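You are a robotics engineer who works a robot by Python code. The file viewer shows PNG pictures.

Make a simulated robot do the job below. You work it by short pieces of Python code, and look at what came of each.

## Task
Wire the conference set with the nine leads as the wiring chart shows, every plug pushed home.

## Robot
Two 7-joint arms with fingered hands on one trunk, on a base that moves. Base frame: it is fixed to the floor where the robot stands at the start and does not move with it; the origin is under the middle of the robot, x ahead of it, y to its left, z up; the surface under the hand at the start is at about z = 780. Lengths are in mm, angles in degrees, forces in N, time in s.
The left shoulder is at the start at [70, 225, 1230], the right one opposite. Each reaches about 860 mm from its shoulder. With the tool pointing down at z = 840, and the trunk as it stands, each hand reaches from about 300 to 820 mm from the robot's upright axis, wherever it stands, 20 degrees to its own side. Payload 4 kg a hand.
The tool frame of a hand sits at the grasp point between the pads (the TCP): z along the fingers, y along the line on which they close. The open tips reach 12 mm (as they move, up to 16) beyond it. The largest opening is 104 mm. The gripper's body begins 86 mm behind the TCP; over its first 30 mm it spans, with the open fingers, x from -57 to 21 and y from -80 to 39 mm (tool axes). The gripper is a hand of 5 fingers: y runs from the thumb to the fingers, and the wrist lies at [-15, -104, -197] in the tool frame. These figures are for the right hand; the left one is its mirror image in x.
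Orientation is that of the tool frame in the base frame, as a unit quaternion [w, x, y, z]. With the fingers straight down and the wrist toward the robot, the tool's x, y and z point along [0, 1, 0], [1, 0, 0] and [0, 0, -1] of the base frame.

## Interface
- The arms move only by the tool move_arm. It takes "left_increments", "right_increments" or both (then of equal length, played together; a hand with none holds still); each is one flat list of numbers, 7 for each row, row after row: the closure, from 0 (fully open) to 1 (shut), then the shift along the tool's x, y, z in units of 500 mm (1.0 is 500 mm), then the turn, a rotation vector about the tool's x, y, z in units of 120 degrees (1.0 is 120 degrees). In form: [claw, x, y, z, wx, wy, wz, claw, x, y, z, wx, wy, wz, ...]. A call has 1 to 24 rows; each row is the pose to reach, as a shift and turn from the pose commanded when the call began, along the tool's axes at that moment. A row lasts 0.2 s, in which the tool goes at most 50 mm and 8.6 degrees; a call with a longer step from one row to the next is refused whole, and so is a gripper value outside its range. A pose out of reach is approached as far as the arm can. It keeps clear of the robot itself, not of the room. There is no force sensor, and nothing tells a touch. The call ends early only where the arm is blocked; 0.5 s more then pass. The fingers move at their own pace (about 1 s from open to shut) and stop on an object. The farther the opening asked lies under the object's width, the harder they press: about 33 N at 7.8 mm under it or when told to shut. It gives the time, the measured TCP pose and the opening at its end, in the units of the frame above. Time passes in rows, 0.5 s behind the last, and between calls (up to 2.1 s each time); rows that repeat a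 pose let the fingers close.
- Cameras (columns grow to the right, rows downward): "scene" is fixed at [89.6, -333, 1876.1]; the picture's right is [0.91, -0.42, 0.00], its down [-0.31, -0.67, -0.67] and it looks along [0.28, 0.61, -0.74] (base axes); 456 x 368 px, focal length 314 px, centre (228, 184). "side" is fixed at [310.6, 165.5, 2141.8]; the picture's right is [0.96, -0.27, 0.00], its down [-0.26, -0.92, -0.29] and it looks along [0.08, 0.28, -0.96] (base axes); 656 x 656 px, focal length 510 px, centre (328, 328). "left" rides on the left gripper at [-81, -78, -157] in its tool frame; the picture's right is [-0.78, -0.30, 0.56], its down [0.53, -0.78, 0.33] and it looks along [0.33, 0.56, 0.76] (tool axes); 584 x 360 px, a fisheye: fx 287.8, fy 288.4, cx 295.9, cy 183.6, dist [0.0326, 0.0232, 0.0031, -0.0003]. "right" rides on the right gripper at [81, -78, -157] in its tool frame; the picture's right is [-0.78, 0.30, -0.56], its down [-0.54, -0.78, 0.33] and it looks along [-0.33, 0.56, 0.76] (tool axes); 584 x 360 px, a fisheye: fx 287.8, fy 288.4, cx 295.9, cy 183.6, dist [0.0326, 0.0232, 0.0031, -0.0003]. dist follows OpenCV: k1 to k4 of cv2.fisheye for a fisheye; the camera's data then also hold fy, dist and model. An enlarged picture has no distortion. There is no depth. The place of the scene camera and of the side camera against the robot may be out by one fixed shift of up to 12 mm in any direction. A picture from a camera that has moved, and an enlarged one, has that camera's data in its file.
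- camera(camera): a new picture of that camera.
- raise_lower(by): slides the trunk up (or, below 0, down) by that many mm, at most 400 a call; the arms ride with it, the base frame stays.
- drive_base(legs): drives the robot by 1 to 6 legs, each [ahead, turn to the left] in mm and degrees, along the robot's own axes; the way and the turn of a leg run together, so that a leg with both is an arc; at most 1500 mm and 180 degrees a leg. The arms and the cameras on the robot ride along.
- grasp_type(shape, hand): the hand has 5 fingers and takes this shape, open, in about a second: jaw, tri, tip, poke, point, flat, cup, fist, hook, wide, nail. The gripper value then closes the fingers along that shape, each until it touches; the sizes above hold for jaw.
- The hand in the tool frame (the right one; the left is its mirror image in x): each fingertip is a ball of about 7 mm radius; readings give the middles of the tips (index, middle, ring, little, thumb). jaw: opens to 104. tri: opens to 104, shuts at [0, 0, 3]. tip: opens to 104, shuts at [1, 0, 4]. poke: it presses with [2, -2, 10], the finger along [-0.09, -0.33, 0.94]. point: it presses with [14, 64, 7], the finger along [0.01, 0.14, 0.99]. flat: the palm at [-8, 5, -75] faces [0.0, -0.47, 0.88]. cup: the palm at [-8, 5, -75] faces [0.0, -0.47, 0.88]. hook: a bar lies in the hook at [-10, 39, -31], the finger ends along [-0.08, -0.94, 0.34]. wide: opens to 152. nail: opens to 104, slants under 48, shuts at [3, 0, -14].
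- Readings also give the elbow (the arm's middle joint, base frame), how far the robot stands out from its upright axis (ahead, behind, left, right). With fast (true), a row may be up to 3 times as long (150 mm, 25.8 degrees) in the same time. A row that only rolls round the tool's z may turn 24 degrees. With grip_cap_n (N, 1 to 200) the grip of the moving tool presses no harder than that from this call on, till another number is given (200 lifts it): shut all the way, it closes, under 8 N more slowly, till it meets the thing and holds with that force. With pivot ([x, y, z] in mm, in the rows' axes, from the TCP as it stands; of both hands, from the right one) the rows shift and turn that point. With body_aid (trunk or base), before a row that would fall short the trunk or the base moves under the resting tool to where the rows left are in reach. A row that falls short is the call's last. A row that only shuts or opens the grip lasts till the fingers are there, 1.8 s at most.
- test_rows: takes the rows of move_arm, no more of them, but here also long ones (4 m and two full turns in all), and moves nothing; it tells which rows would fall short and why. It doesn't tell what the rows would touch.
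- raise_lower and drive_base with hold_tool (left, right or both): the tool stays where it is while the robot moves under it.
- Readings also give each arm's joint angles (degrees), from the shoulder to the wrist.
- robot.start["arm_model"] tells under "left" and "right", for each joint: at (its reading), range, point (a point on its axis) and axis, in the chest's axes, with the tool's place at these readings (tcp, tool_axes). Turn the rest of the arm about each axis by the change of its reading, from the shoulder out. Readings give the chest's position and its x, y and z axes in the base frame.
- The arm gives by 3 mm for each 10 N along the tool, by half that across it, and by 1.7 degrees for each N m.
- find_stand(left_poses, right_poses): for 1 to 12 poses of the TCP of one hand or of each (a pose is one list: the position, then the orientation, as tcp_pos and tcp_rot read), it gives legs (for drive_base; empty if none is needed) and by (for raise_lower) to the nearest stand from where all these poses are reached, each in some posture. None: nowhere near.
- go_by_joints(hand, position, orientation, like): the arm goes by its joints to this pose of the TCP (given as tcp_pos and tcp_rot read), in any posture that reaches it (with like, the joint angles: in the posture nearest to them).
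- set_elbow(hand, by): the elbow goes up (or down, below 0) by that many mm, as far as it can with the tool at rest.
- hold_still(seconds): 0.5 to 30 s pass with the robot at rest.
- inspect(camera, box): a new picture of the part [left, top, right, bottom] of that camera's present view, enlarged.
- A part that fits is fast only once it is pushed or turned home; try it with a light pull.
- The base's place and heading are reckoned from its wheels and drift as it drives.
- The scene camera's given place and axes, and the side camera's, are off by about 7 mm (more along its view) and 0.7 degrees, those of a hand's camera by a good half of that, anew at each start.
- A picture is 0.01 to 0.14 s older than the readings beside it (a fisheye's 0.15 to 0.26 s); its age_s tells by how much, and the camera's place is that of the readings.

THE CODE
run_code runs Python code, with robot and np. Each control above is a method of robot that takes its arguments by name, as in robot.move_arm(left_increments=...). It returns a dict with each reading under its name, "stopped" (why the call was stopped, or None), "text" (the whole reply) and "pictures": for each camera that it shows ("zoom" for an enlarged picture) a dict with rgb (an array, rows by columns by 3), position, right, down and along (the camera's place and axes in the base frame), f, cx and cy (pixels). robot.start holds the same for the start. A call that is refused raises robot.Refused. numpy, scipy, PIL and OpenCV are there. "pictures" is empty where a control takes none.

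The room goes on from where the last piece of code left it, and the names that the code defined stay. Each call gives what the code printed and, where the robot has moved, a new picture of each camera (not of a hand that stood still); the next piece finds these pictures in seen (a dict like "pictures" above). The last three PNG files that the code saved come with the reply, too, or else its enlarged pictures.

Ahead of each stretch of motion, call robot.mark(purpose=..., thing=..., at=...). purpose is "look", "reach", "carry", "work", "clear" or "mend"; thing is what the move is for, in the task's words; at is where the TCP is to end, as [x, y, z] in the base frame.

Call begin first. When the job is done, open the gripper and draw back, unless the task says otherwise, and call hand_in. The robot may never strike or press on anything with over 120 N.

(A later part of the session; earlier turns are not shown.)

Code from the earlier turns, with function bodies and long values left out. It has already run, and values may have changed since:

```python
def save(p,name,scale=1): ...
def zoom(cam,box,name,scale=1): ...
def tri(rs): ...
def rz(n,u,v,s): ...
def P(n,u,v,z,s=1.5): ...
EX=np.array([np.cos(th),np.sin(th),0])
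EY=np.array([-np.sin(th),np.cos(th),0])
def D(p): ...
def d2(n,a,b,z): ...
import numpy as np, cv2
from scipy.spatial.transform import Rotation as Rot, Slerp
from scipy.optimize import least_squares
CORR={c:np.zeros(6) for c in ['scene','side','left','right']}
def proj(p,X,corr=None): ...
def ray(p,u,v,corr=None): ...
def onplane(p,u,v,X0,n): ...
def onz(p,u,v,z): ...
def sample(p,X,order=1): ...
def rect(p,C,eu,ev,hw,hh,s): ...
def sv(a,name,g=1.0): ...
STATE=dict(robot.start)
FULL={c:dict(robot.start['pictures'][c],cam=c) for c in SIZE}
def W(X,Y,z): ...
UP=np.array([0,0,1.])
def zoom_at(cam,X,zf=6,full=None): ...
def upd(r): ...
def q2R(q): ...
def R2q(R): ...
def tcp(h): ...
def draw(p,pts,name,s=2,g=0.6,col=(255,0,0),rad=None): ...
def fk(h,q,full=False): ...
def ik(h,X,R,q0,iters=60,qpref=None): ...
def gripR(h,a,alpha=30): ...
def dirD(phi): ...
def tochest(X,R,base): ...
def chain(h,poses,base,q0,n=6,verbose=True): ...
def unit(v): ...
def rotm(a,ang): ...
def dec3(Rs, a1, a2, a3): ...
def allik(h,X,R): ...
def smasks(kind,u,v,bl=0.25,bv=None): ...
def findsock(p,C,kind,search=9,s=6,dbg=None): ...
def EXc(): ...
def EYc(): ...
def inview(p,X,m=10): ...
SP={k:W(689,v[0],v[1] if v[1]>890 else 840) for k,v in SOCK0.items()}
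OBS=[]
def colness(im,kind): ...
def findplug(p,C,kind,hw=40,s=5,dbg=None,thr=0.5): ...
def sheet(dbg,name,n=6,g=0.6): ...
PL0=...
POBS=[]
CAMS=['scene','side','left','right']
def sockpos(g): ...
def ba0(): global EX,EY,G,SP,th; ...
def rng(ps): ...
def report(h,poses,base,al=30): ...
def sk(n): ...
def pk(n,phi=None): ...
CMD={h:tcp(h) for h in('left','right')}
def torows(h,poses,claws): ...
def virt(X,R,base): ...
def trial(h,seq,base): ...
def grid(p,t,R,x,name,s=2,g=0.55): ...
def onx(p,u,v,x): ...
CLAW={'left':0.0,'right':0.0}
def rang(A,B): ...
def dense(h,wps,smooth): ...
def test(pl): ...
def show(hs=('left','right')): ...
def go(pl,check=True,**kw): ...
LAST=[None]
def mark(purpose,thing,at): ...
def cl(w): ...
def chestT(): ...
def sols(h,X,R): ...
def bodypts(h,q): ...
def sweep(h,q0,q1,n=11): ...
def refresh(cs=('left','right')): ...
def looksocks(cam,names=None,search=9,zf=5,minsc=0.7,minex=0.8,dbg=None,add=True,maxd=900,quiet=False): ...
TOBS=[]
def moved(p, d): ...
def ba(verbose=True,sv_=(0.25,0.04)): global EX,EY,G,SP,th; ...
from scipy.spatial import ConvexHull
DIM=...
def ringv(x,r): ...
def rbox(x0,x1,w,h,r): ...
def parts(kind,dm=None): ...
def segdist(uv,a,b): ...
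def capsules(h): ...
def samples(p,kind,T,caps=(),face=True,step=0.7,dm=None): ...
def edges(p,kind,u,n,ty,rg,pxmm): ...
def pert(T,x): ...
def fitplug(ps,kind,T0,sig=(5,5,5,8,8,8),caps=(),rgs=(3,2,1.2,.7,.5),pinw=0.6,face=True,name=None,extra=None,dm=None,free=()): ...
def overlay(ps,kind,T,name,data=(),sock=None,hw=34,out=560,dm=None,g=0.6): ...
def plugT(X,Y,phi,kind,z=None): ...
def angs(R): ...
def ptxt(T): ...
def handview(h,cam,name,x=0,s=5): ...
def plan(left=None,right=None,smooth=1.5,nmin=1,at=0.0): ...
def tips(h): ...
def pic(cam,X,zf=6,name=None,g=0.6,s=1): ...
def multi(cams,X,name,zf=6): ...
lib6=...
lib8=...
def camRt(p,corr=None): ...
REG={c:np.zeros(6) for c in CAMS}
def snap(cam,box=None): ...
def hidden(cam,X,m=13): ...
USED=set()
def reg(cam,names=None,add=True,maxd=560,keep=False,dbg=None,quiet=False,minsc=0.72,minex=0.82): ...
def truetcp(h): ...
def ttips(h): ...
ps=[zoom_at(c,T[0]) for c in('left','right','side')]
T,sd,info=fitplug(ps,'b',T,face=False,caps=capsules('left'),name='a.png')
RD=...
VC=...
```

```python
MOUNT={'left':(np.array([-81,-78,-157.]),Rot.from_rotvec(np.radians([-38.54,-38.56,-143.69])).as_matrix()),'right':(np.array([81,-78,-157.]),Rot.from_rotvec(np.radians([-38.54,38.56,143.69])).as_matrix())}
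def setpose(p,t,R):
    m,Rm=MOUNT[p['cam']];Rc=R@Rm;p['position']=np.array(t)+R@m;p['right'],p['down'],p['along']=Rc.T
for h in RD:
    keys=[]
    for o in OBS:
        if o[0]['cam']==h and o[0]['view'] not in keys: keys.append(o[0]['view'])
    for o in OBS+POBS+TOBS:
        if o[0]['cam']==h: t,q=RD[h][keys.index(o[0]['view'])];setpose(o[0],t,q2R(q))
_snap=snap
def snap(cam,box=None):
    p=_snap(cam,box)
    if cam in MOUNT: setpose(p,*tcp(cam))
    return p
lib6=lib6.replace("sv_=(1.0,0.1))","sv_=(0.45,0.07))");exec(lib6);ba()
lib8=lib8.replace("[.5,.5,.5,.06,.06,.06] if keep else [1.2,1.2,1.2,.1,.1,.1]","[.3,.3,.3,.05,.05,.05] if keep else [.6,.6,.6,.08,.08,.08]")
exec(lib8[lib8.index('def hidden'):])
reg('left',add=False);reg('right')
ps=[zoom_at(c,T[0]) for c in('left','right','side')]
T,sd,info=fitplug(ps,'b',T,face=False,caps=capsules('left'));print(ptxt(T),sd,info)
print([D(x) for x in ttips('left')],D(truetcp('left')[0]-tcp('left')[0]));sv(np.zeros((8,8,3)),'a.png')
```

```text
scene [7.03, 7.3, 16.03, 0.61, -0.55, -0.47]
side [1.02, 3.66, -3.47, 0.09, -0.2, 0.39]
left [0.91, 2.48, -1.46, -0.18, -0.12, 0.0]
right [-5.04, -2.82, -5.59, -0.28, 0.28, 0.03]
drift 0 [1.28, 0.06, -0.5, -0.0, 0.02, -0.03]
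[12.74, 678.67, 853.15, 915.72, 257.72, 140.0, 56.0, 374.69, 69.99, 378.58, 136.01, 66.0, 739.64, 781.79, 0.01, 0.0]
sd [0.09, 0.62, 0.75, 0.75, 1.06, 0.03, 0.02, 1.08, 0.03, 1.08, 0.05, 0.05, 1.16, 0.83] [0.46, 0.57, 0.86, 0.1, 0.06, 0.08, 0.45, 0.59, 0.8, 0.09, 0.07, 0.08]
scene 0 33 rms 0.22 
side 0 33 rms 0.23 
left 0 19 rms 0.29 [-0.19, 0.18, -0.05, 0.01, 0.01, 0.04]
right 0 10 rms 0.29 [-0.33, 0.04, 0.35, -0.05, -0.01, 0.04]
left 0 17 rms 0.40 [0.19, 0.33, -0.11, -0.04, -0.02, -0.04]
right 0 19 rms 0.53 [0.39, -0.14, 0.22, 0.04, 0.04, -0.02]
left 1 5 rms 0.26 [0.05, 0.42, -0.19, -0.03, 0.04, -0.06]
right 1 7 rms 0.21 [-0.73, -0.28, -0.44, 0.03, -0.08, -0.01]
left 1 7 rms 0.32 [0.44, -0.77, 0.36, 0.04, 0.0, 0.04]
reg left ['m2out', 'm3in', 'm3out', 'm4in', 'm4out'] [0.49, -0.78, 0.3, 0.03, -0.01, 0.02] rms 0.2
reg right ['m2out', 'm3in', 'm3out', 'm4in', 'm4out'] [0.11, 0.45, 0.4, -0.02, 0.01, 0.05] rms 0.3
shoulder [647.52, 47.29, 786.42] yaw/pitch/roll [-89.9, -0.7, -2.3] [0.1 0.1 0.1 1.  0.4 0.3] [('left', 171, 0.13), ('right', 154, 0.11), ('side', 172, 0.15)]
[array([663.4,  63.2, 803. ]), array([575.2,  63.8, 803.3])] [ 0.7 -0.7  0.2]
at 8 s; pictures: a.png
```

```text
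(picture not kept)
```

```python
DESK=781.0
def rel(h,d,R=None): return (CMD[h][0]+d,CMD[h][1] if R is None else R)
def grip(h,c,n=1,**kw):
    r=upd(robot.move_arm(**{h+'_increments':[float(c),0,0,0,0,0,0]*n},**kw));CLAW[h]=c;LAST[0]=r;show([h])
pl=plan(left=[(*rel('left',EX*0.5-UP*14.2),None,8)],smooth=1)
ps_,cs_=pl['left'];pl['left']=(ps_+[ps_[-1]]*3,np.r_[cs_,cl(74),cl(50),cl(30)])
go(pl)
print([D(x) for x in tips('left')],STATE['left_fingertips'])
ps=multi(['left','right','side'],tcp('left')[0],'a.png')
```

```text
left tcp [619.5  64.7 792.8] off cmd [-1.32, -0.52, -0.4] 0.21 deg w 22.8 q [-6, 28, -10, 110, 29, -51, 41] elb [247 329 934] chest z 1229.8 t 10.7
[array([631.5,  62.3, 790.7]), array([604.3,  62.5, 792.8])] [[-1.0, 12.0, 3.0], [9.6, -4.4, -52.9], [24.7, -7.0, -61.1], [36.6, -6.3, -66.6], [-1.9, -15.2, 1.1]]
at 11 s; pictures: scene, left, side, a.png
```

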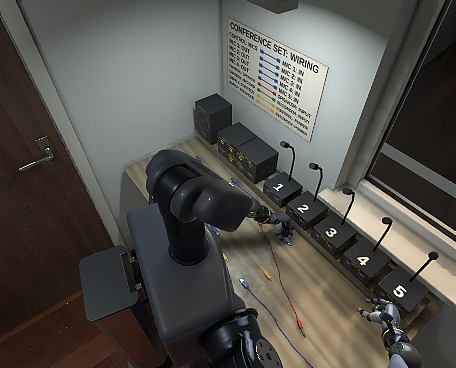

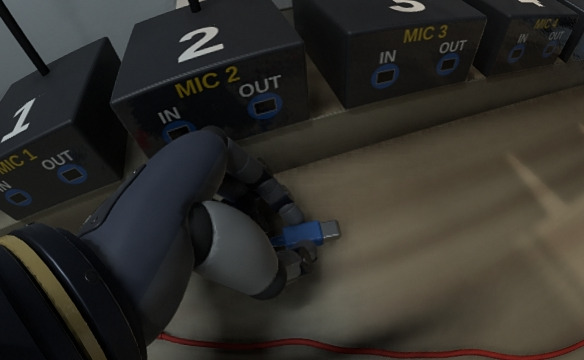

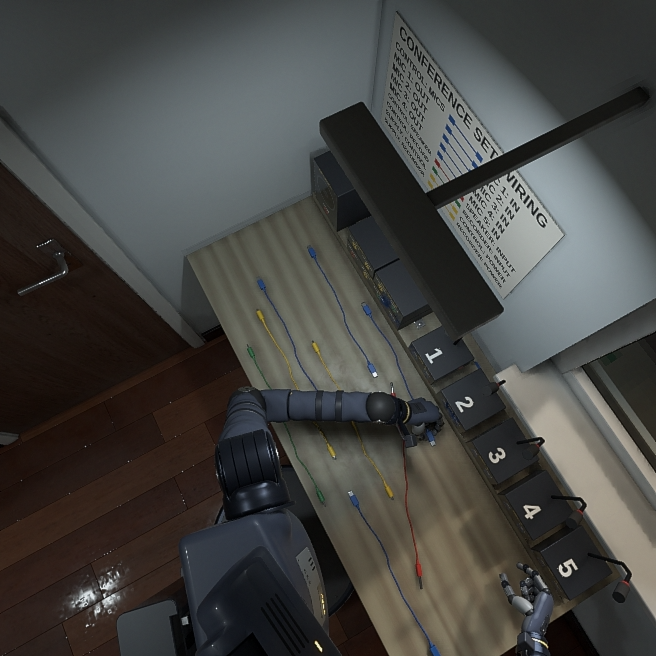

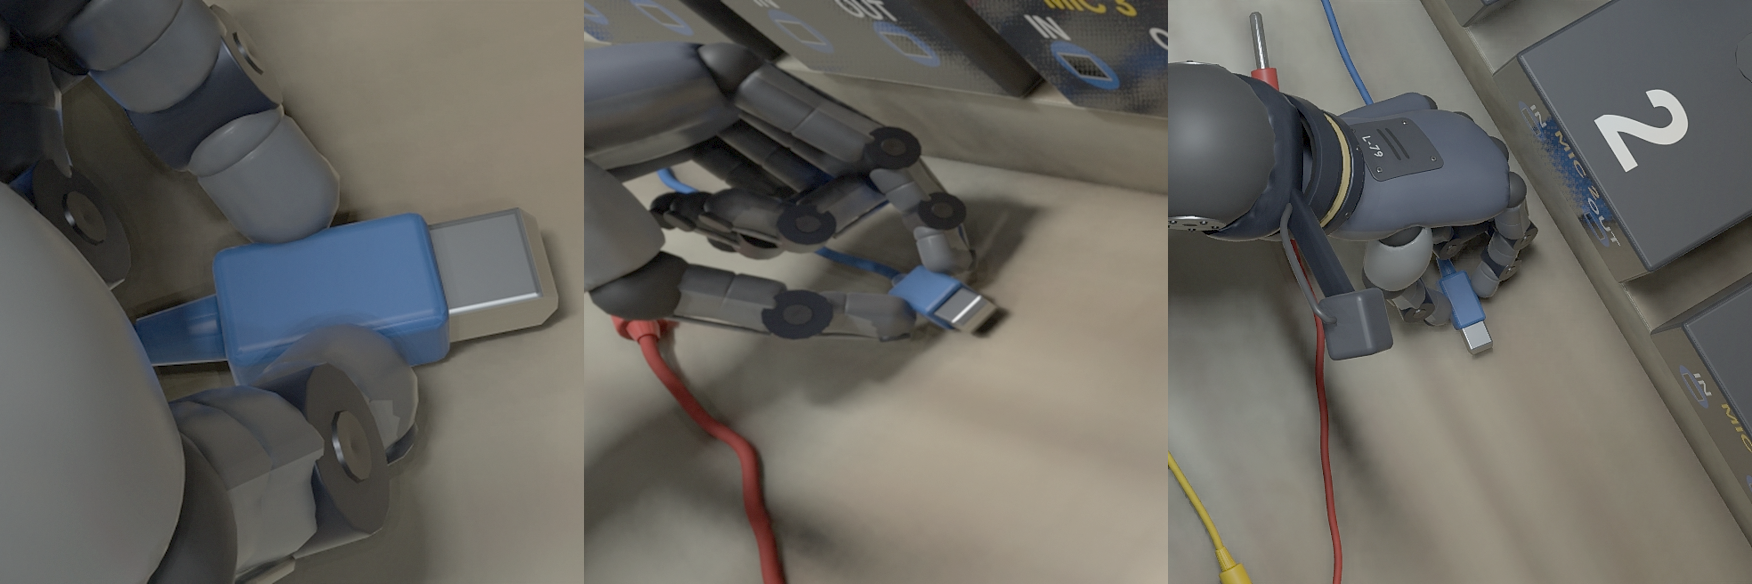

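```python
def settle(s=0.5): r=upd(robot.hold_still(seconds=s));LAST[0]=r
settle();show(['left']);print(STATE['left_fingertips'])
reg('left',keep=True);reg('right',add=False,keep=True)
T0=plugT(620,60,-100,'b',786.4)
ps=[zoom_at(c,T0[0]) for c in('left','right','side')]
T,sd,info=fitplug(ps,'b',T0,face=False,caps=capsules('left'),rgs=(5,4,3,2,1.2,.7,.5),name='a.png');print(ptxt(T),sd,info)
print([D(x) for x in ttips('left')],[T[1].T@(x-T[0]) for x in ttips('left')])
```

```text
left tcp [620.4  64.5 792.4] off cmd [-0.44, -0.71, -0.8] 0.26 deg w 18.7 q [-6, 28, -11, 110, 29, -51, 41] elb [247 329 934] chest z 1229.7 t 11.2
[[-0.4, 13.8, 4.1], [8.0, -3.9, -53.6], [24.7, -6.4, -60.9], [37.6, -6.4, -66.6], [-0.2, -17.5, 1.5]]
reg left ['m2out', 'm3in', 'm3out', 'm4in', 'm4out'] [-0.46, -0.29, 0.37, -0.0, -0.05, -0.01] rms 0.4
reg right ['m2in', 'm2out', 'm3in', 'm3out', 'm4in', 'm4out'] [0.18, 0.48, 0.52, -0.03, 0.02, 0.05] rms 0.3
shoulder [616.96, 48.82, 786.43] yaw/pitch/roll [-98.0, -1.0, -1.4] [0.1 0.1 0.1 0.8 0.4 0.2] [('left', 121, 0.09), ('right', 149, 0.07), ('side', 152, 0.14)]
[array([634.8,  62.5, 789. ]), array([603.5,  64.1, 791.1])] [array([-16.1,  15.7,   2.6]), array([-13.3, -15.6,   4.1])]
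at 11 s; pictures: scene, left, side, a.png
```

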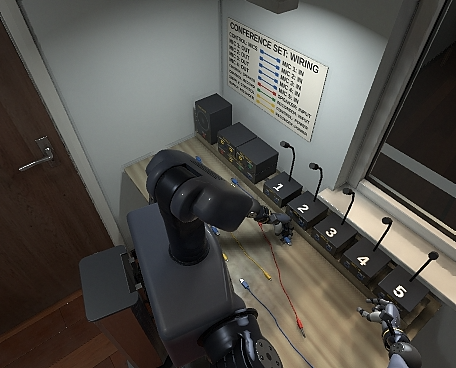

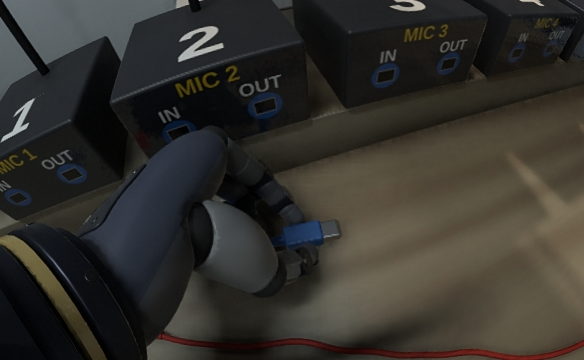

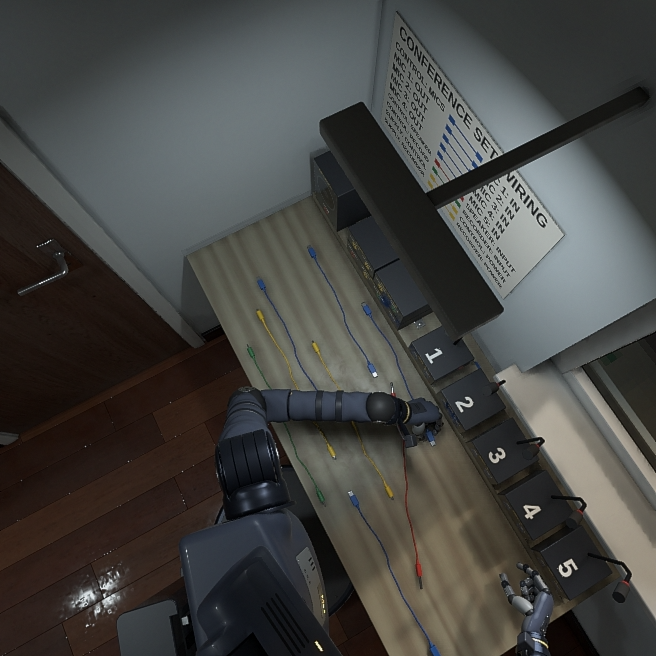

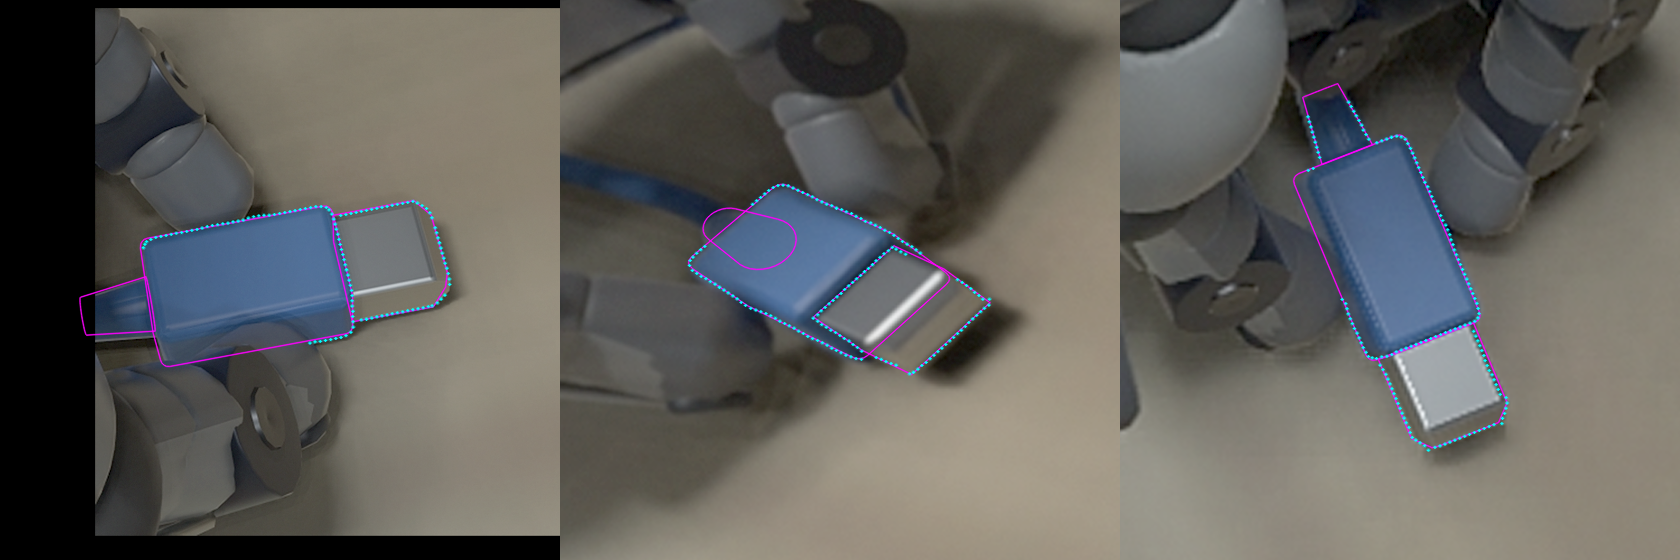

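```python
def Rv(axis,deg): return Rot.from_rotvec(unit(axis)*np.radians(deg)).as_matrix()
a=dirD(-95);Rn=Rv(UP,-4.5)@Rv(a,3.5)@CMD['left'][1]
print('thumb z change',((Rn-CMD['left'][1])@np.array([0,-17,2]))[2])
if ((Rn-CMD['left'][1])@np.array([0,-17,2]))[2]>0: Rn=Rv(UP,-4.5)@Rv(a,-3.5)@CMD['left'][1]
pl=plan(left=[(*rel('left',-UP*1.6,Rn),None)],smooth=1,nmin=2);ps_,cs_=pl['left'];pl['left']=(ps_+[ps_[-1]],np.r_[cs_,1.0])
go(pl);print(STATE['left_fingertips'])
mark('carry','blue lead to MIC 3 IN',SP['m3in']-EX*45)
go(plan(left=[(*rel('left',UP*25),None,12)],smooth=1));print(STATE['left_fingertips'])
reg('left',keep=True);reg('right',add=False,keep=True)
T0=(T[0]+UP*24,T[1])
ps=[zoom_at(c,T0[0]) for c in('left','right','side')]
T,sd,info=fitplug(ps,'b',T0,face=False,caps=capsules('left'),rgs=(5,4,3,2,1.2,.7,.5),name='a.png');print(ptxt(T),sd,info)
print([D(x) for x in ttips('left')],[T[1].T@(x-T[0]) for x in ttips('left')])
```

```text
thumb z change -1.0253985054685961
left tcp [620.   64.9 792.1] off cmd [-0.86, -0.31, 0.5] 0.34 deg w 6.8 q [-7, 31, -12, 109, 33, -45, 36] elb [244 343 942] chest z 1229.7 t 13.7
[[-1.1, 10.9, 3.6], [7.6, -4.1, -52.2], [23.6, -6.9, -60.0], [36.1, -7.7, -65.8], [-2.2, -11.9, 2.7]]
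left tcp [618.6  64.8 816.9] off cmd [-2.22, -0.41, 0.3] 0.25 deg w 8.1 q [-7, 31, -11, 113, 33, -49, 38] elb [246 347 945] chest z 1229.7 t 14.8
[[-1.1, 10.9, 3.6], [8.1, -1.8, -59.6], [25.1, -3.7, -66.1], [37.0, -4.6, -72.1], [-1.4, -12.7, 2.1]]
reg left ['m2out', 'm3in', 'm3out', 'm4in', 'm4out'] [-0.25, -0.6, 0.9, 0.01, -0.05, -0.0] rms 0.7
reg right ['m2in', 'm2out', 'm3in', 'm3out', 'm4in', 'm4out'] [0.18, 0.44, 0.56, -0.02, 0.01, 0.05] rms 0.2
shoulder [616.69, 48.95, 809.89] yaw/pitch/roll [-97.6, -0.2, -1.2] [0.1 0.1 0.1 1.  0.4 0.3] [('left', 95, 0.07), ('right', 108, 0.07), ('side', 127, 0.08)]
[array([630.6,  61.2, 814.7]), array([607. ,  63.5, 814.7])] [array([-14. ,  12. ,   5.1]), array([-13.1, -11.6,   4.5])]
at 15 s; pictures: scene, left, side, a.png
```

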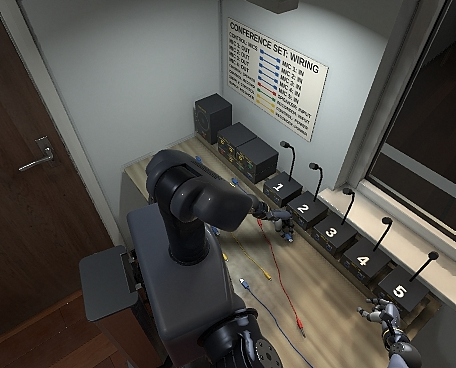

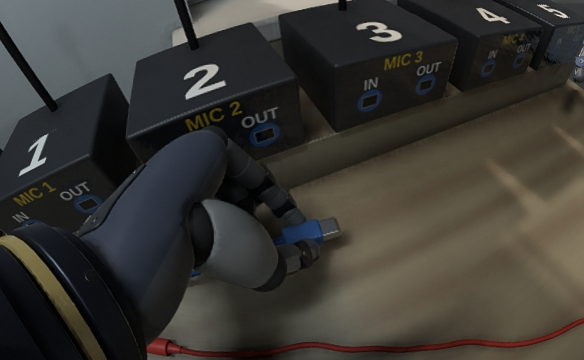

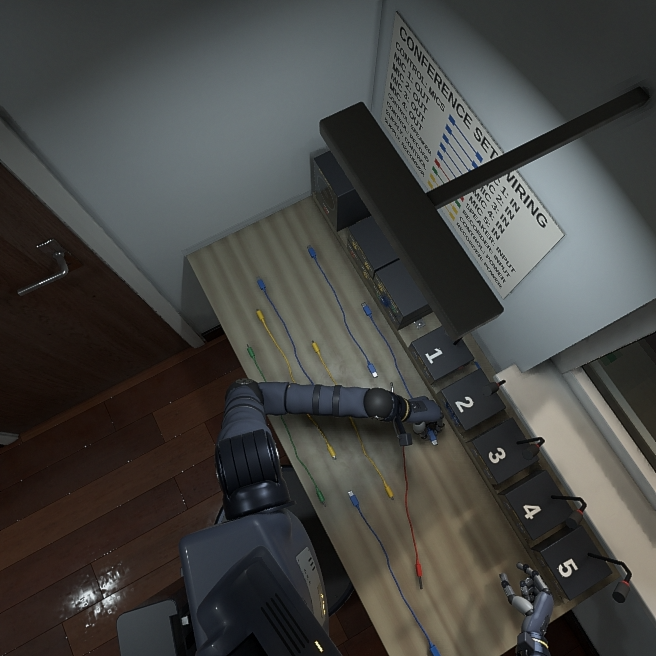

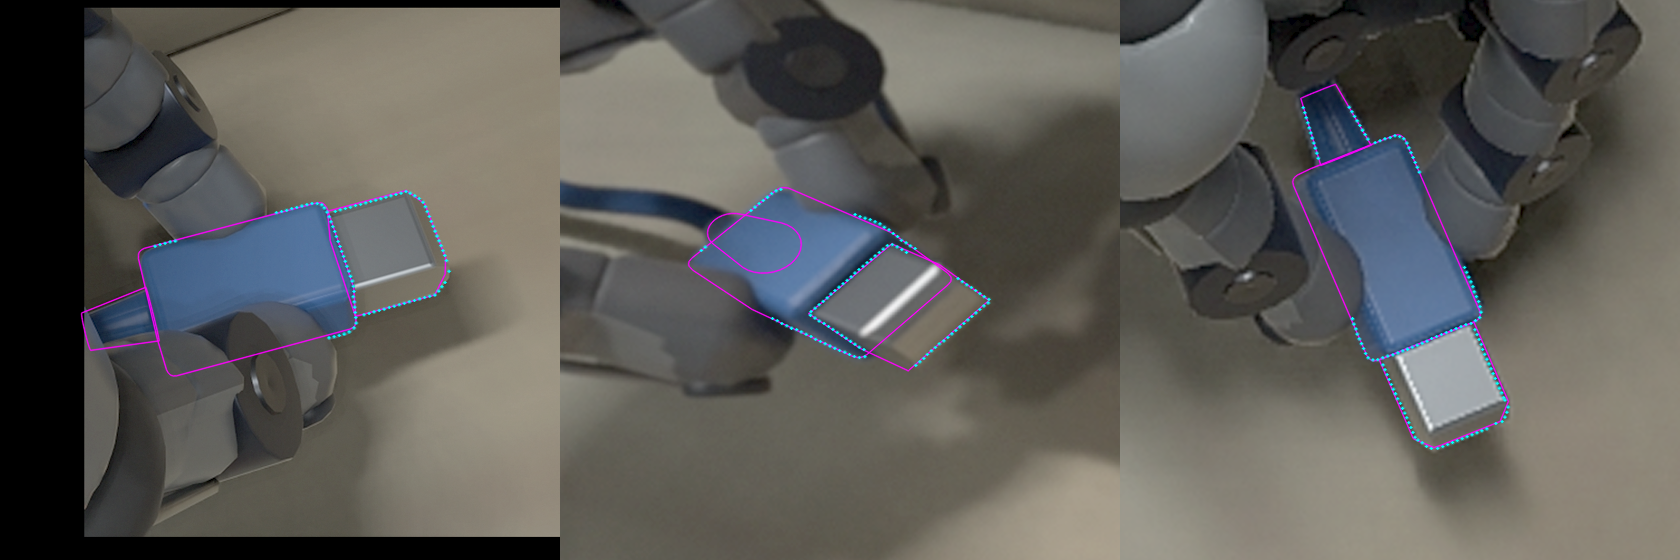

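```python
lib9=r'''
HELD={}
def sethold(h,T,kind):
    t,R=truetcp(h);HELD[h]=(R.T@(T[0]-t),R.T@T[1],kind)
def heldT(h):
    t,R=truetcp(h);a,B,k=HELD[h];return t+R@a,R@B
def sockT(name,gap,kind,roll=0):
    return SP[name]-EX*(DIM[kind]['pl']+gap),Rv(EX,roll)@np.array([EX,EY,UP]).T
def tcpfor(h,T):
    a,B,k=HELD[h];R=T[1]@B.T;return T[0]-R@a,R
def err(h,name,T):
    k=HELD[h][2];tip=T[0]+T[1][:,0]*DIM[k]['pl'];d=D(tip-SP[name])
    return 'tip off socket (X,Y,z) %s  yaw/pitch/roll %s'%(np.round(d,2).tolist(),np.round(angs(T[1]),1).tolist())
def measure(h,name=None,cams=('left','right','side'),rgs=(3,2,1.2,.7,.5),T0=None,sig=(3,3,3,5,5,5),img='a.png',keep=False,store=True,face=True):
    for c in cams:
        if c in MOUNT: reg(c,keep=(keep or c!=h),add=(c==h and not keep))
    T0=T0 or heldT(h);k=HELD[h][2];c0=T0[0]+T0[1][:,0]*(DIM[k]['pl']-26)/2
    ps=[zoom_at(c,c0) for c in cams if inview(FULL[c],c0,3)]
    T,sd,info=fitplug(ps,k,T0,sig=sig,caps=capsules('left')+capsules('right'),rgs=rgs,face=face)
    overlay(ps,k,T,img,sock=SP[name] if name else None)
    print(err(h,name,T) if name else ptxt(T),'sd',np.round(sd,1).tolist(),info)
    print('moved in hand',np.round(T0[1].T@(T[0]-T0[0]),1).tolist(),np.round(np.degrees(Rot.from_matrix(T0[1].T@T[1]).as_rotvec()),1).tolist(),'tips in plug',[np.round(T[1].T@(x-T[0]),1).tolist() for x in ttips(h)])
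    if store: sethold(h,T,k)
    return T,ps
'''
exec(lib9)
sethold('left',T,'b')
tg=tcpfor('left',sockT('m3in',12,'b'));t0,R0=CMD['left']
Rm=Slerp([0,1],Rot.from_matrix([R0,tg[1]]))([0.45,0.9]).as_matrix()
go(plan(left=[(W(595,15,858),Rm[0]),(tg[0]-EX*22,Rm[1]),(*tg,None,14)]))
T,ps=measure('left','m3in',rgs=(4,3,2,1.2,.7,.5))
```

```text
["left hand would fall short: row 14, 15 (row 14: the arm would meet the robot's body; short by 12.0 mm and 6.0 degrees; the last pose is in reach with the trunk moved by -100.0 mm; with body_aid the robot looks for a place from which the rows are in reach)"]
NOT MOVED
reg left ['m2out', 'm3in', 'm3out', 'm4in', 'm4out'] [-0.32, -0.63, 1.18, 0.02, -0.01, 0.01] rms 0.5
reg right ['m2in', 'm2out', 'm3in', 'm3out', 'm4in', 'm4out'] [0.2, 0.44, 0.62, -0.02, -0.0, 0.04] rms 0.3
tip off socket (X,Y,z) [-63.65, 58.26, -43.3]  yaw/pitch/roll [-97.5, -0.2, -1.5] sd [0.1, 0.1, 0.1, 1.0, 0.4, 0.3] [('left', 94, 0.07), ('right', 108, 0.06), ('side', 127, 0.07)]
moved in hand [0.0, -0.2, 0.2] [-0.3, 0.0, 0.1] tips in plug [[-14.0, 12.2, 4.9], [-13.2, -11.4, 4.3]]
at 15 s; pictures: scene, side, a.png
```

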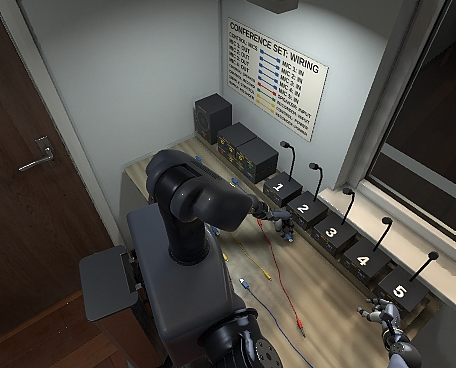

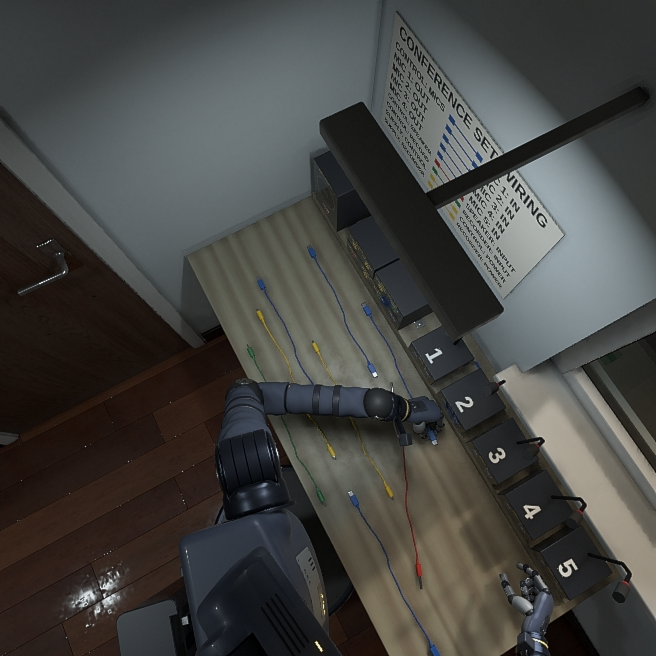

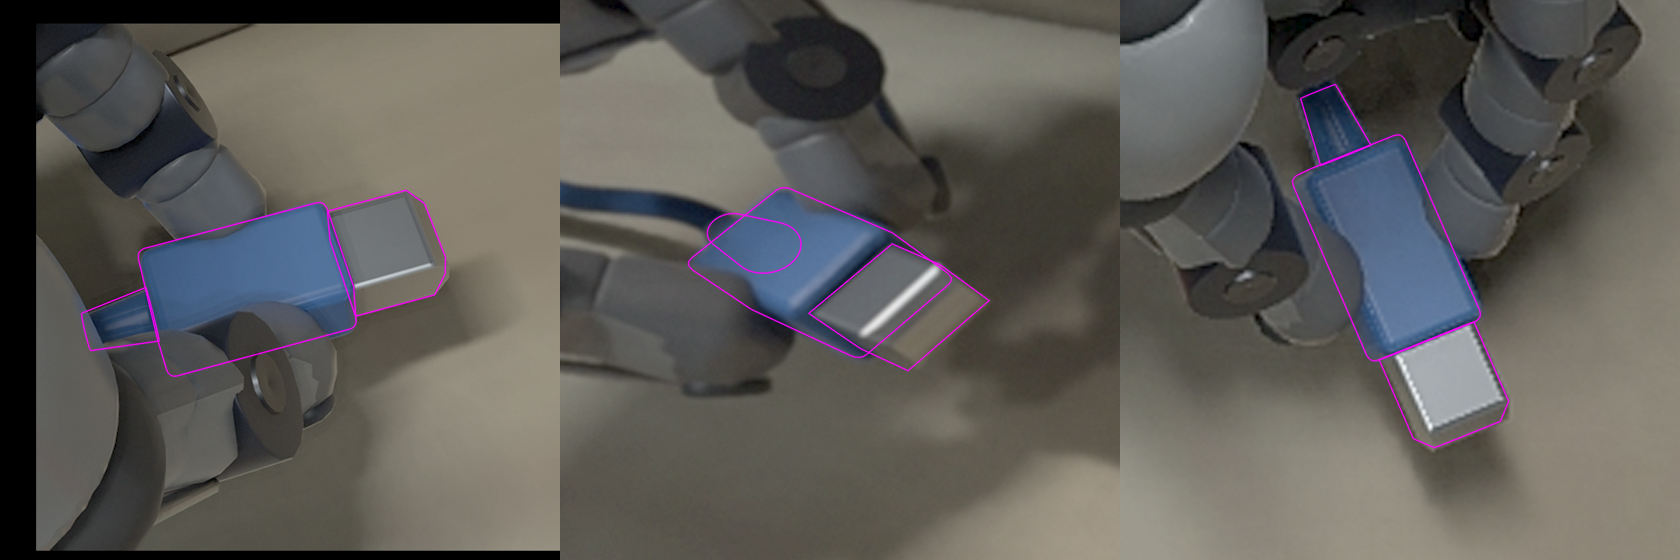

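```python
def listsol(h,X,R,dz=0,step=8,br=None):
    c,A=chestT();c=c+UP*dz;Q,ps,el,L=allik(h,A.T@(X-c),A.T@R);print('L',round(L))
    for q,p_,e in zip(Q,np.round(ps),el):
        if p_%step==4%step and -40<p_<150 and q[1]<100 and (br is None or q[5]*br>0): print(p_,q.astype(int),'elbow',D(c+A@e).astype(int),'chest',e.astype(int))
for dz in (0,-60,-100): print(dz);listsol('left',*tg,dz,br=-1)
```

```text
0
L 497
-12.0 [  15  -19  -23   85  -64 -108  122] elbow [295  43 937] chest [ 169  106 -292]
100.0 [  76    7 -112   85   59 -112 -160] elbow [ 541  134 1147] chest [388 250 -82]
108.0 [  81    5 -119   85   65 -107 -157] elbow [ 544  121 1171] chest [395 237 -57]
116.0 [  86    2 -125   85   72 -102 -155] elbow [ 545  105 1195] chest [398 222 -34]
124.0 [  90    0 -131   85   78  -96 -154] elbow [ 542   87 1217] chest [399 205 -12]
132.0 [  93   -4 -137   85   83  -91 -153] elbow [ 536   68 1237] chest [397 185   7]
140.0 [  97   -8 -143   85   89  -85 -153] elbow [ 527   48 1255] chest [393 163  25]
-60
L 474
108.0 [  88    7 -115   92   70 -111 -158] elbow [ 551  132 1149] chest [398 250 -19]
116.0 [  92    4 -122   92   76 -106 -156] elbow [ 549  118 1175] chest [400 236   6]
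124.0 [  97    1 -128   92   81 -100 -155] elbow [ 544  101 1200] chest [398 218  31]
132.0 [ 101   -1 -133   92   87  -94 -154] elbow [ 536   83 1223] chest [395 199  53]
140.0 [ 105   -5 -139   92   92  -88 -154] elbow [ 525   63 1242] chest [388 177  73]
148.0 [ 109  -10 -144   92   98  -82 -155] elbow [ 511   42 1259] chest [379 153  89]
-100
L 462
116.0 [  97    6 -119   95   78 -108 -157] elbow [ 549  126 1161] chest [398 244  32]
124.0 [ 102    3 -125   95   84 -102 -156] elbow [ 542  110 1187] chest [395 227  58]
132.0 [ 106    0 -131   95   89  -96 -156] elbow [ 533   93 1211] chest [389 208  81]
140.0 [ 110   -4 -136   95   94  -90 -156] elbow [ 520   74 1232] chest [381 186 102]
148.0 [ 114   -8 -141   95  100  -84 -157] elbow [ 505   53 1249] chest [371 163 120]
at 15 s; pictures: none, as the robot has not moved
```

```python
wp=[(W(595,15,858),Rm[0]),(tg[0]-EX*22,Rm[1]),(*tg,None,14),(tg[0]+EX*30,tg[1])]
for dz in (40,80,120,160):
    print(dz,test(plan(left=[(w[0]-UP*dz,w[1]) for w in wp])));listsol('left',*tg,dz,br=-1,step=16)
```

```text
40 True
L 515
-12.0 [  14  -18  -23   80  -62 -104  129] elbow [292  49 973] chest [ 164  112 -296]
100.0 [  72    5 -114   80   56 -108 -161] elbow [ 533  126 1163] chest [ 382  240 -105]
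116.0 [  81    0 -127   80   69  -99 -156] elbow [ 538   96 1207] chest [394 212 -62]
132.0 [  88   -6 -140   80   81  -89 -153] elbow [ 532   60 1245] chest [395 175 -24]
80 True
L 537
-12.0 [  14  -17  -23   73  -60 -100  135] elbow [ 293   54 1011] chest [ 164  117 -298]
4.0 [  18   -9  -35   73  -46 -108  141] elbow [ 327   89 1008] chest [ 189  158 -300]
84.0 [  59    6 -102   73   38 -112 -168] elbow [ 504  137 1139] chest [ 352  244 -170]
100.0 [  68    3 -116   73   53 -104 -161] elbow [ 522  116 1179] chest [ 373  228 -129]
116.0 [  76   -1 -129   73   67  -96 -156] elbow [ 528   87 1218] chest [386 201 -91]
132.0 [  82   -8 -142   73   80  -86 -154] elbow [ 524   52 1252] chest [390 166 -57]
120 True
L 560
-12.0 [ 14 -17 -22  65 -59 -96 141] elbow [ 297   55 1052] chest [ 168  119 -297]
4.0 [  19   -9  -35   65  -44 -103  146] elbow [ 327   86 1049] chest [ 190  156 -299]
20.0 [  24   -3  -48   65  -29 -108  154] elbow [ 362  111 1056] chest [ 219  188 -292]
36.0 [  31    1  -61   65  -13 -112  163] elbow [ 398  129 1073] chest [ 250  213 -276]
84.0 [  56    4 -104   65   36 -106 -169] elbow [ 490  124 1161] chest [ 341  229 -188]
100.0 [  63    1 -118   65   51 -100 -162] elbow [ 507  104 1195] chest [ 362  213 -153]
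116.0 [  70   -3 -131   65   65  -92 -158] elbow [ 514   76 1228] chest [ 375  188 -120]
132.0 [  76  -10 -144   65   78  -84 -155] elbow [ 512   44 1257] chest [379 155 -91]
160 True
L 585
-12.0 [ 16 -17 -21  55 -58 -91 148] elbow [ 306   52 1095] chest [ 177  118 -293]
4.0 [ 20 -11 -35  55 -43 -97 152] elbow [ 332   79 1093] chest [ 196  150 -295]
20.0 [  25   -5  -48   55  -28 -102  159] elbow [ 361  100 1099] chest [ 220  177 -290]
36.0 [  31   -1  -62   55  -13 -105  166] elbow [ 392  114 1112] chest [ 248  197 -276]
100.0 [  58   -2 -119   55   49  -95 -164] elbow [ 488   89 1211] chest [ 346  194 -178]
116.0 [  64   -6 -133   55   63  -89 -160] elbow [ 495   65 1238] chest [ 359  172 -151]
at 15 s; pictures: scene, side
```

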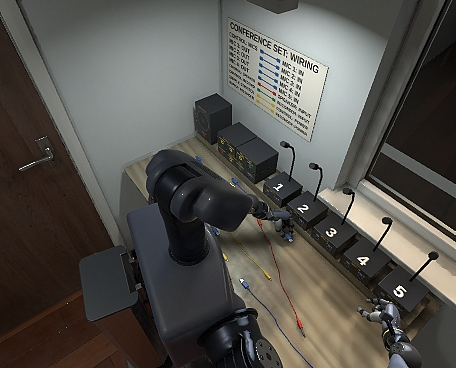

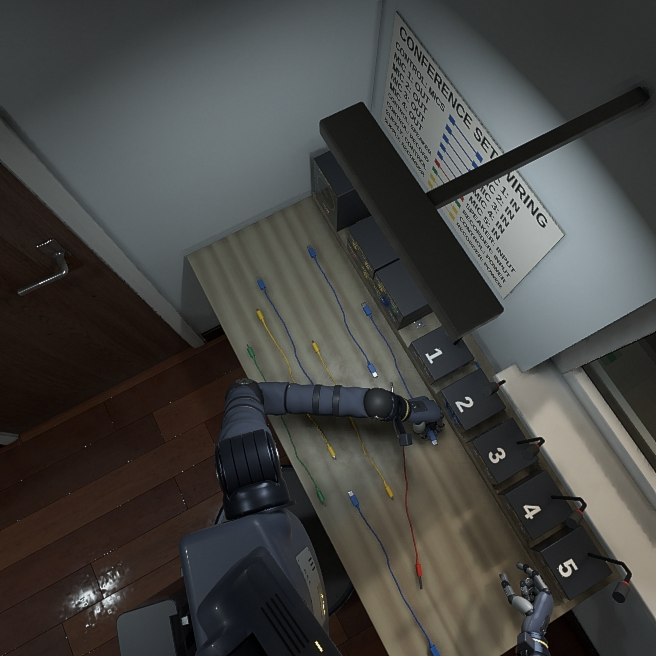

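```python
def trunk(by,**kw):
    before={h:tcp(h) for h in CMD};r=upd(robot.raise_lower(by=by,**kw));LAST[0]=r
    for h in CMD:
        t,R=tcp(h);CMD[h]=(CMD[h][0]+t-before[h][0],CMD[h][1])
    show()
trunk(60)
go(plan(left=[(W(597,15,866),Rm[0]),(tg[0]-EX*20,Rm[1]),(*tg,None,14)]))
T,ps=measure('left','m3in',rgs=(4,3,2,1.2,.7,.5))
```

```text
left tcp [619.4  64.9 875.3] off cmd [-2.22, -0.41, 0.3] 0.25 deg w 8.2 q [-7, 32, -11, 113, 33, -48, 38] elb [ 247  348 1004] chest z 1290.2 t 16.3
right tcp [ 609.3 -290.4  913.8] off cmd [0.53, 0.08, 1.1] 0.26 deg w 28.3 q [41, 51, -64, 88, -78, 28, -170] elb [ 219 -533 1127] chest z 1290.2 t 16.3
left tcp [635.8 -23.7 861.1] off cmd [-1.69, -2.2, 1.27] 0.33 deg w 6.8 q [22, -5, -42, 78, -39, -115, 143] elb [349 107 993] chest z 1290.2 t 21.0
reg left ['m2out', 'm3in', 'm3out'] [-0.53, -1.19, 1.83, 0.1, 0.04, 0.11] rms 0.8
reg right ['m2in', 'm2out', 'm3in', 'm3out', 'm4in', 'm4out'] [0.62, -0.0, 0.94, 0.02, 0.08, -0.01] rms 0.6
tip off socket (X,Y,z) [-12.4, 0.65, 2.15]  yaw/pitch/roll [1.9, 2.4, -3.4] sd [0.1, 0.1, 0.1, 1.3, 0.5, 0.5] [('left', 91, 0.05), ('right', 122, 0.09), ('side', 93, 0.09)]
moved in hand [1.2, 0.2, 0.6] [-3.0, -2.3, 1.7] tips in plug [[-14.0, 11.3, 5.0], [-13.0, -11.4, 3.7]]
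at 22 s; pictures: scene, right, left, side, a.png
```

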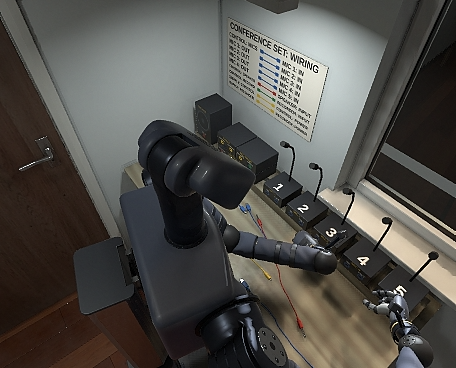

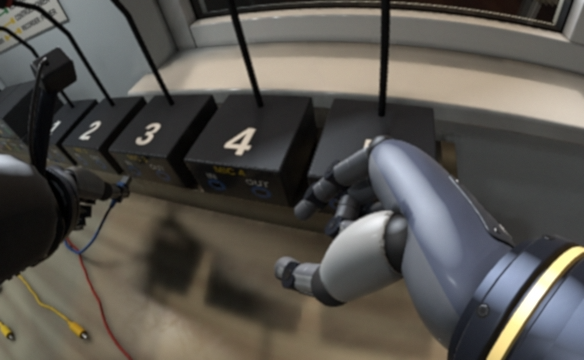

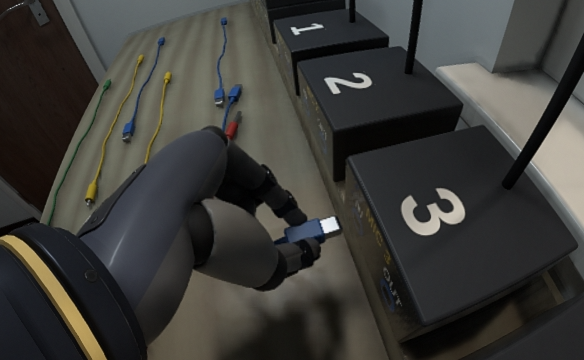

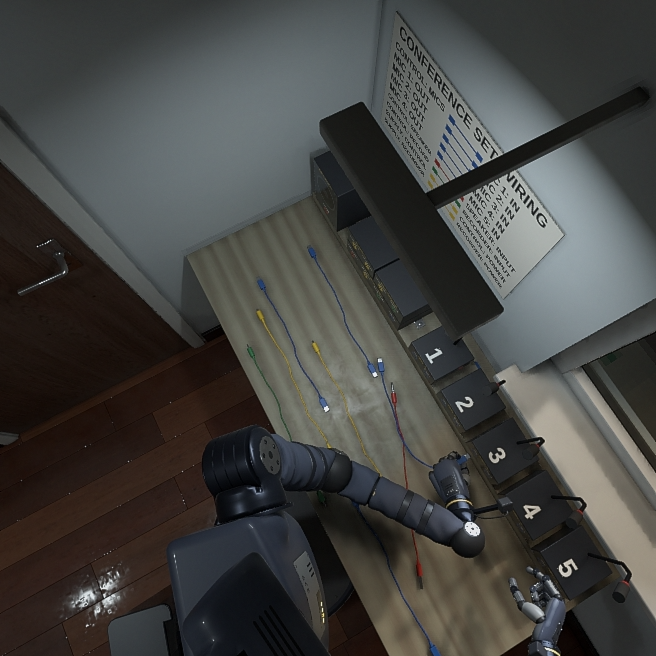

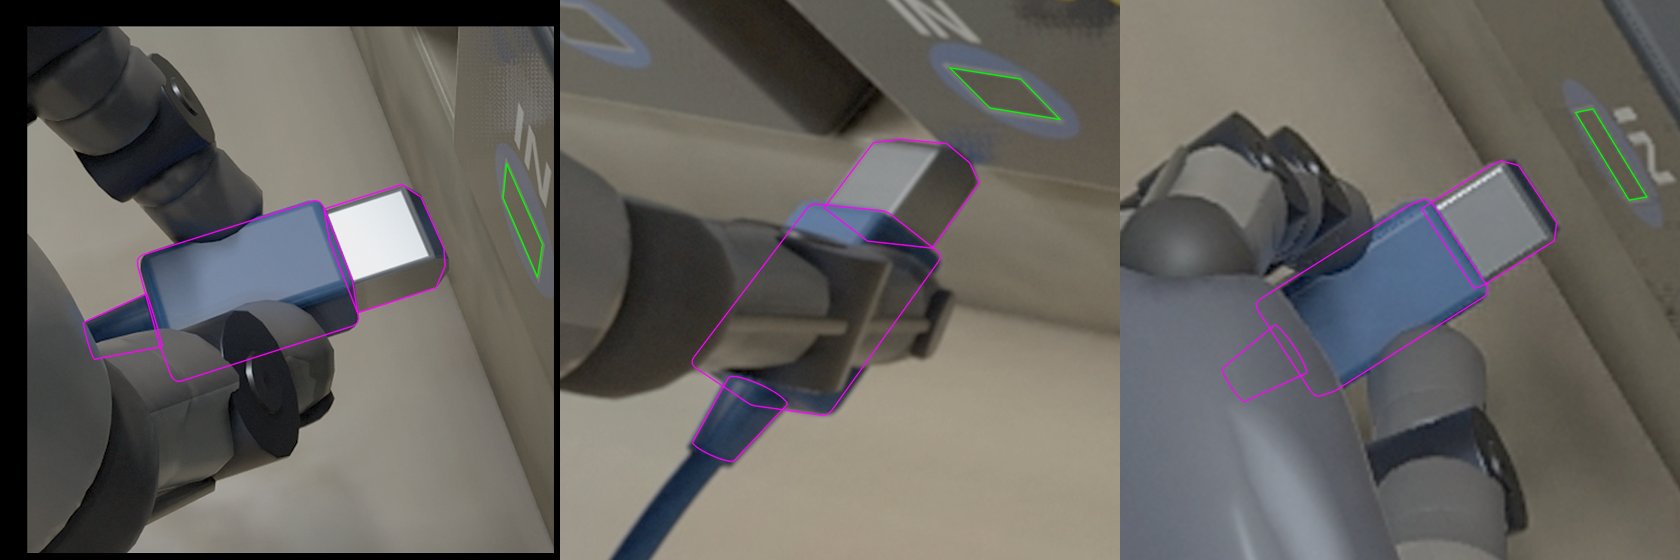

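```python
def fitdims(sets,kind,keys):
    data=[]
    for ps,T in sets:
        T,_,_=fitplug(ps,kind,T,face=False,caps=capsules('left')+capsules('right'),rgs=(4,3,2,1.2,.7,.5));dd=[]
        for p in ps:
            X,u,n,ty,pm=samples(p,kind,T,capsules('left')+capsules('right'),False);d,ok,m=edges(p,kind,u,n,ty,0.7,pm)
            part=np.where(ty>0,1,np.where(X[:,0]<-DIM[kind]['L']-0.3,2,0));dd.append((p,(u+n*d[:,None])[ok],part[ok],pm))
        data.append((T,dd))
    def res(x):
        dm=dict(DIM[kind]);dm.update(zip(keys,x));Pp=list(parts(kind,dm).values());r=[(x[:len(keys)]-[DIM[kind][k] for k in keys])/0.5]
        for i,(T,dd) in enumerate(data):
            v=x[len(keys)+4*i:][:4];a=dirD(angs(T[1])[0]+v[3]);R=np.array([a,np.cross(UP,a),UP]).T;t=T[0]+v[:3]
            for j,(p,u,part,pm) in enumerate(dd):
                o=x[len(keys)+4*len(data)+2*(4*i+j):][:2];r.append(o/0.3)
                for k in range(3):
                    E=ConvexHull(proj(p,t+Pp[k]@R.T)+o*pm).equations;r.append((u[part==k]@E[:,:2].T+E[:,2]).max(1)/pm/(0.1+0.5/pm))
        return np.concatenate(r)
    f=least_squares(res,np.r_[[DIM[kind][k] for k in keys],np.zeros(12*len(data))],loss='soft_l1',diff_step=None,max_nfev=25)
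    print(dict(zip(keys,np.round(f.x[:len(keys)],2))),[ptxt(T) for T,_ in data]);return dict(zip(keys,f.x[:len(keys)]))
sets=[]
for k,phi in(('b1R',-93),('b3R',-90),('b4L',90),('b3L',90)):
    T0=plugT(*PL0[k],phi,'b',786.4);pp=[zoom_at(c,T0[0]) for c in('left','side','scene') if inview(FULL[c],T0[0],8) and not(c=='scene' and k!='b4L')]
    if len(pp)>1: sets.append((pp,T0))
nd=fitdims(sets,'b',['L','w','h','pl','pw','ph','ch','cr','b0','b1']);overlay(sets[0][0]+[],'b',fitplug(sets[0][0],'b',sets[0][1],face=False)[0],'a.png')
```

```text
{'L': np.float64(25.5), 'w': np.float64(14.32), 'h': np.float64(11.65), 'pl': np.float64(13.52), 'pw': np.float64(11.52), 'ph': np.float64(7.54), 'ch': np.float64(1.65), 'cr': np.float64(1.42), 'b0': np.float64(3.64), 'b1': np.float64(2.63)} ['shoulder [574.52, 276.92, 786.88] yaw/pitch/roll [-93.2, -1.1, 2.2]', 'shoulder [415.47, 258.18, 786.93] yaw/pitch/roll [-91.0, -0.6, -0.6]', 'shoulder [368.82, 30.6, 785.89] yaw/pitch/roll [87.6, -5.3, -13.5]', 'shoulder [421.7, 665.44, 788.2] yaw/pitch/roll [89.4, 0.1, 1.8]']
at 22 s; pictures: a.png
```

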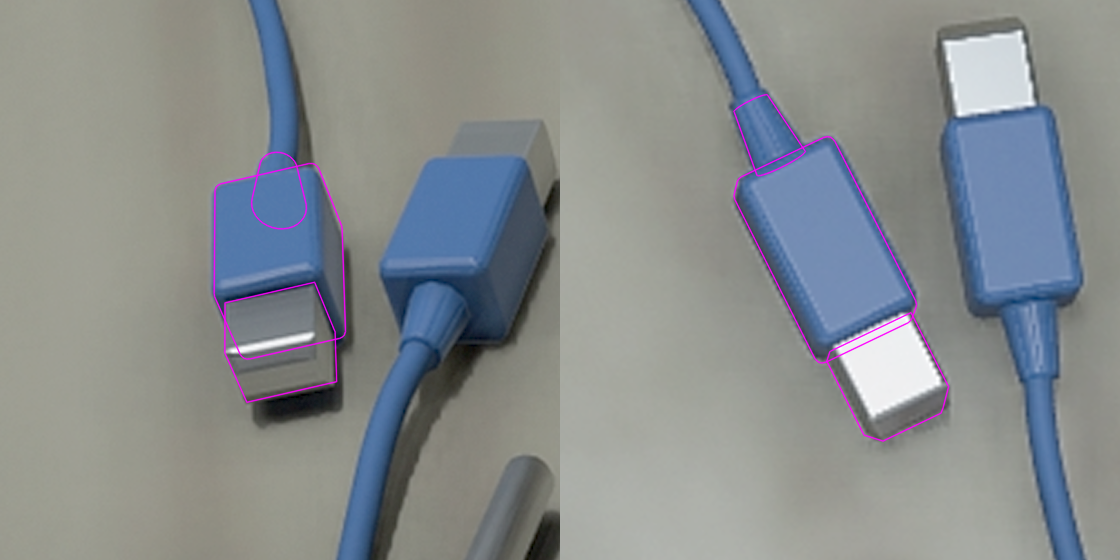

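```python
DIM['b'].update(L=25.7,w=14.35,h=11.7,pl=13.2,pw=11.8,ph=7.6,ch=1.9,cr=1.0,b0=3.64,b1=2.6)
T,ps=measure('left','m3in',keep=True,rgs=(1.5,1,.7,.5))
def align(h,name,T,gap,v=8,rollgain=1.0,extra=None):
    k=HELD[h][2];Tt=sockT(name,gap,k)
    if k!='b':
        ax=np.cross(T[1][:,0],EX);Tt=(Tt[0],Rot.from_rotvec(ax/ (np.linalg.norm(ax)+1e-12)*np.arcsin(np.linalg.norm(ax))).as_matrix()@T[1])
    else: Tt=(Tt[0],Rv(EX,angs(T[1])[2]*(1-rollgain))@Tt[1])
    dR=Tt[1]@T[1].T;t,R=truetcp(h);t1=dR@(t-T[0])+Tt[0]+(0 if extra is None else extra)
    return (CMD[h][0]+t1-t,dR@CMD[h][1],None,v)
mark('work','blue plug into MIC 3 IN',SP['m3in']-EX*14)
go(plan(left=[align('left','m3in',T,3)],smooth=1,nmin=3))
T,ps=measure('left','m3in',keep=True,rgs=(2,1.2,.7,.5))
```

```text
reg left ['m2out', 'm3in', 'm3out'] [-0.54, -1.18, 2.03, 0.1, 0.07, 0.15] rms 0.5
reg right ['m2in', 'm2out', 'm3in', 'm3out', 'm4in', 'm4out'] [0.64, -0.09, 1.01, 0.03, 0.08, -0.03] rms 0.4
tip off socket (X,Y,z) [-12.27, 0.67, 2.03]  yaw/pitch/roll [2.0, 2.1, -4.0] sd [0.1, 0.1, 0.1, 1.2, 0.5, 0.6] [('left', 97, 0.06), ('right', 120, 0.13), ('side', 93, 0.11)]
moved in hand [-0.1, -0.1, 0.1] [-0.6, 0.3, 0.1] tips in plug [[-13.9, 11.4, 5.0], [-12.9, -11.3, 3.4]]
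left tcp [645.1 -21.8 861. ] off cmd [-1.96, -0.21, 1.98] 0.17 deg w 6.8 q [25, -6, -43, 73, -39, -116, 140] elb [ 363  101 1000] chest z 1290.2 t 22.7
reg left [] [-0.54, -1.18, 2.03, 0.1, 0.07, 0.15] rms 0.0
reg right ['m3out', 'm4in', 'm4out'] [0.63, -0.07, 1.04, 0.03, 0.08, -0.04] rms 0.1
tip off socket (X,Y,z) [-3.3, 1.8, 0.85]  yaw/pitch/roll [1.2, 1.3, 14.1] sd [0.1, 0.1, 0.2, 1.9, 0.7, 0.7] [('left', 87, 0.17), ('right', 91, 0.21), ('side', 77, 0.09)]
moved in hand [-0.1, -0.5, -0.2] [13.9, -1.4, 1.4] tips in plug [[-13.9, 14.5, 2.5], [-14.4, -9.4, 6.3]]
at 23 s; pictures: scene, left, side, a.png
```

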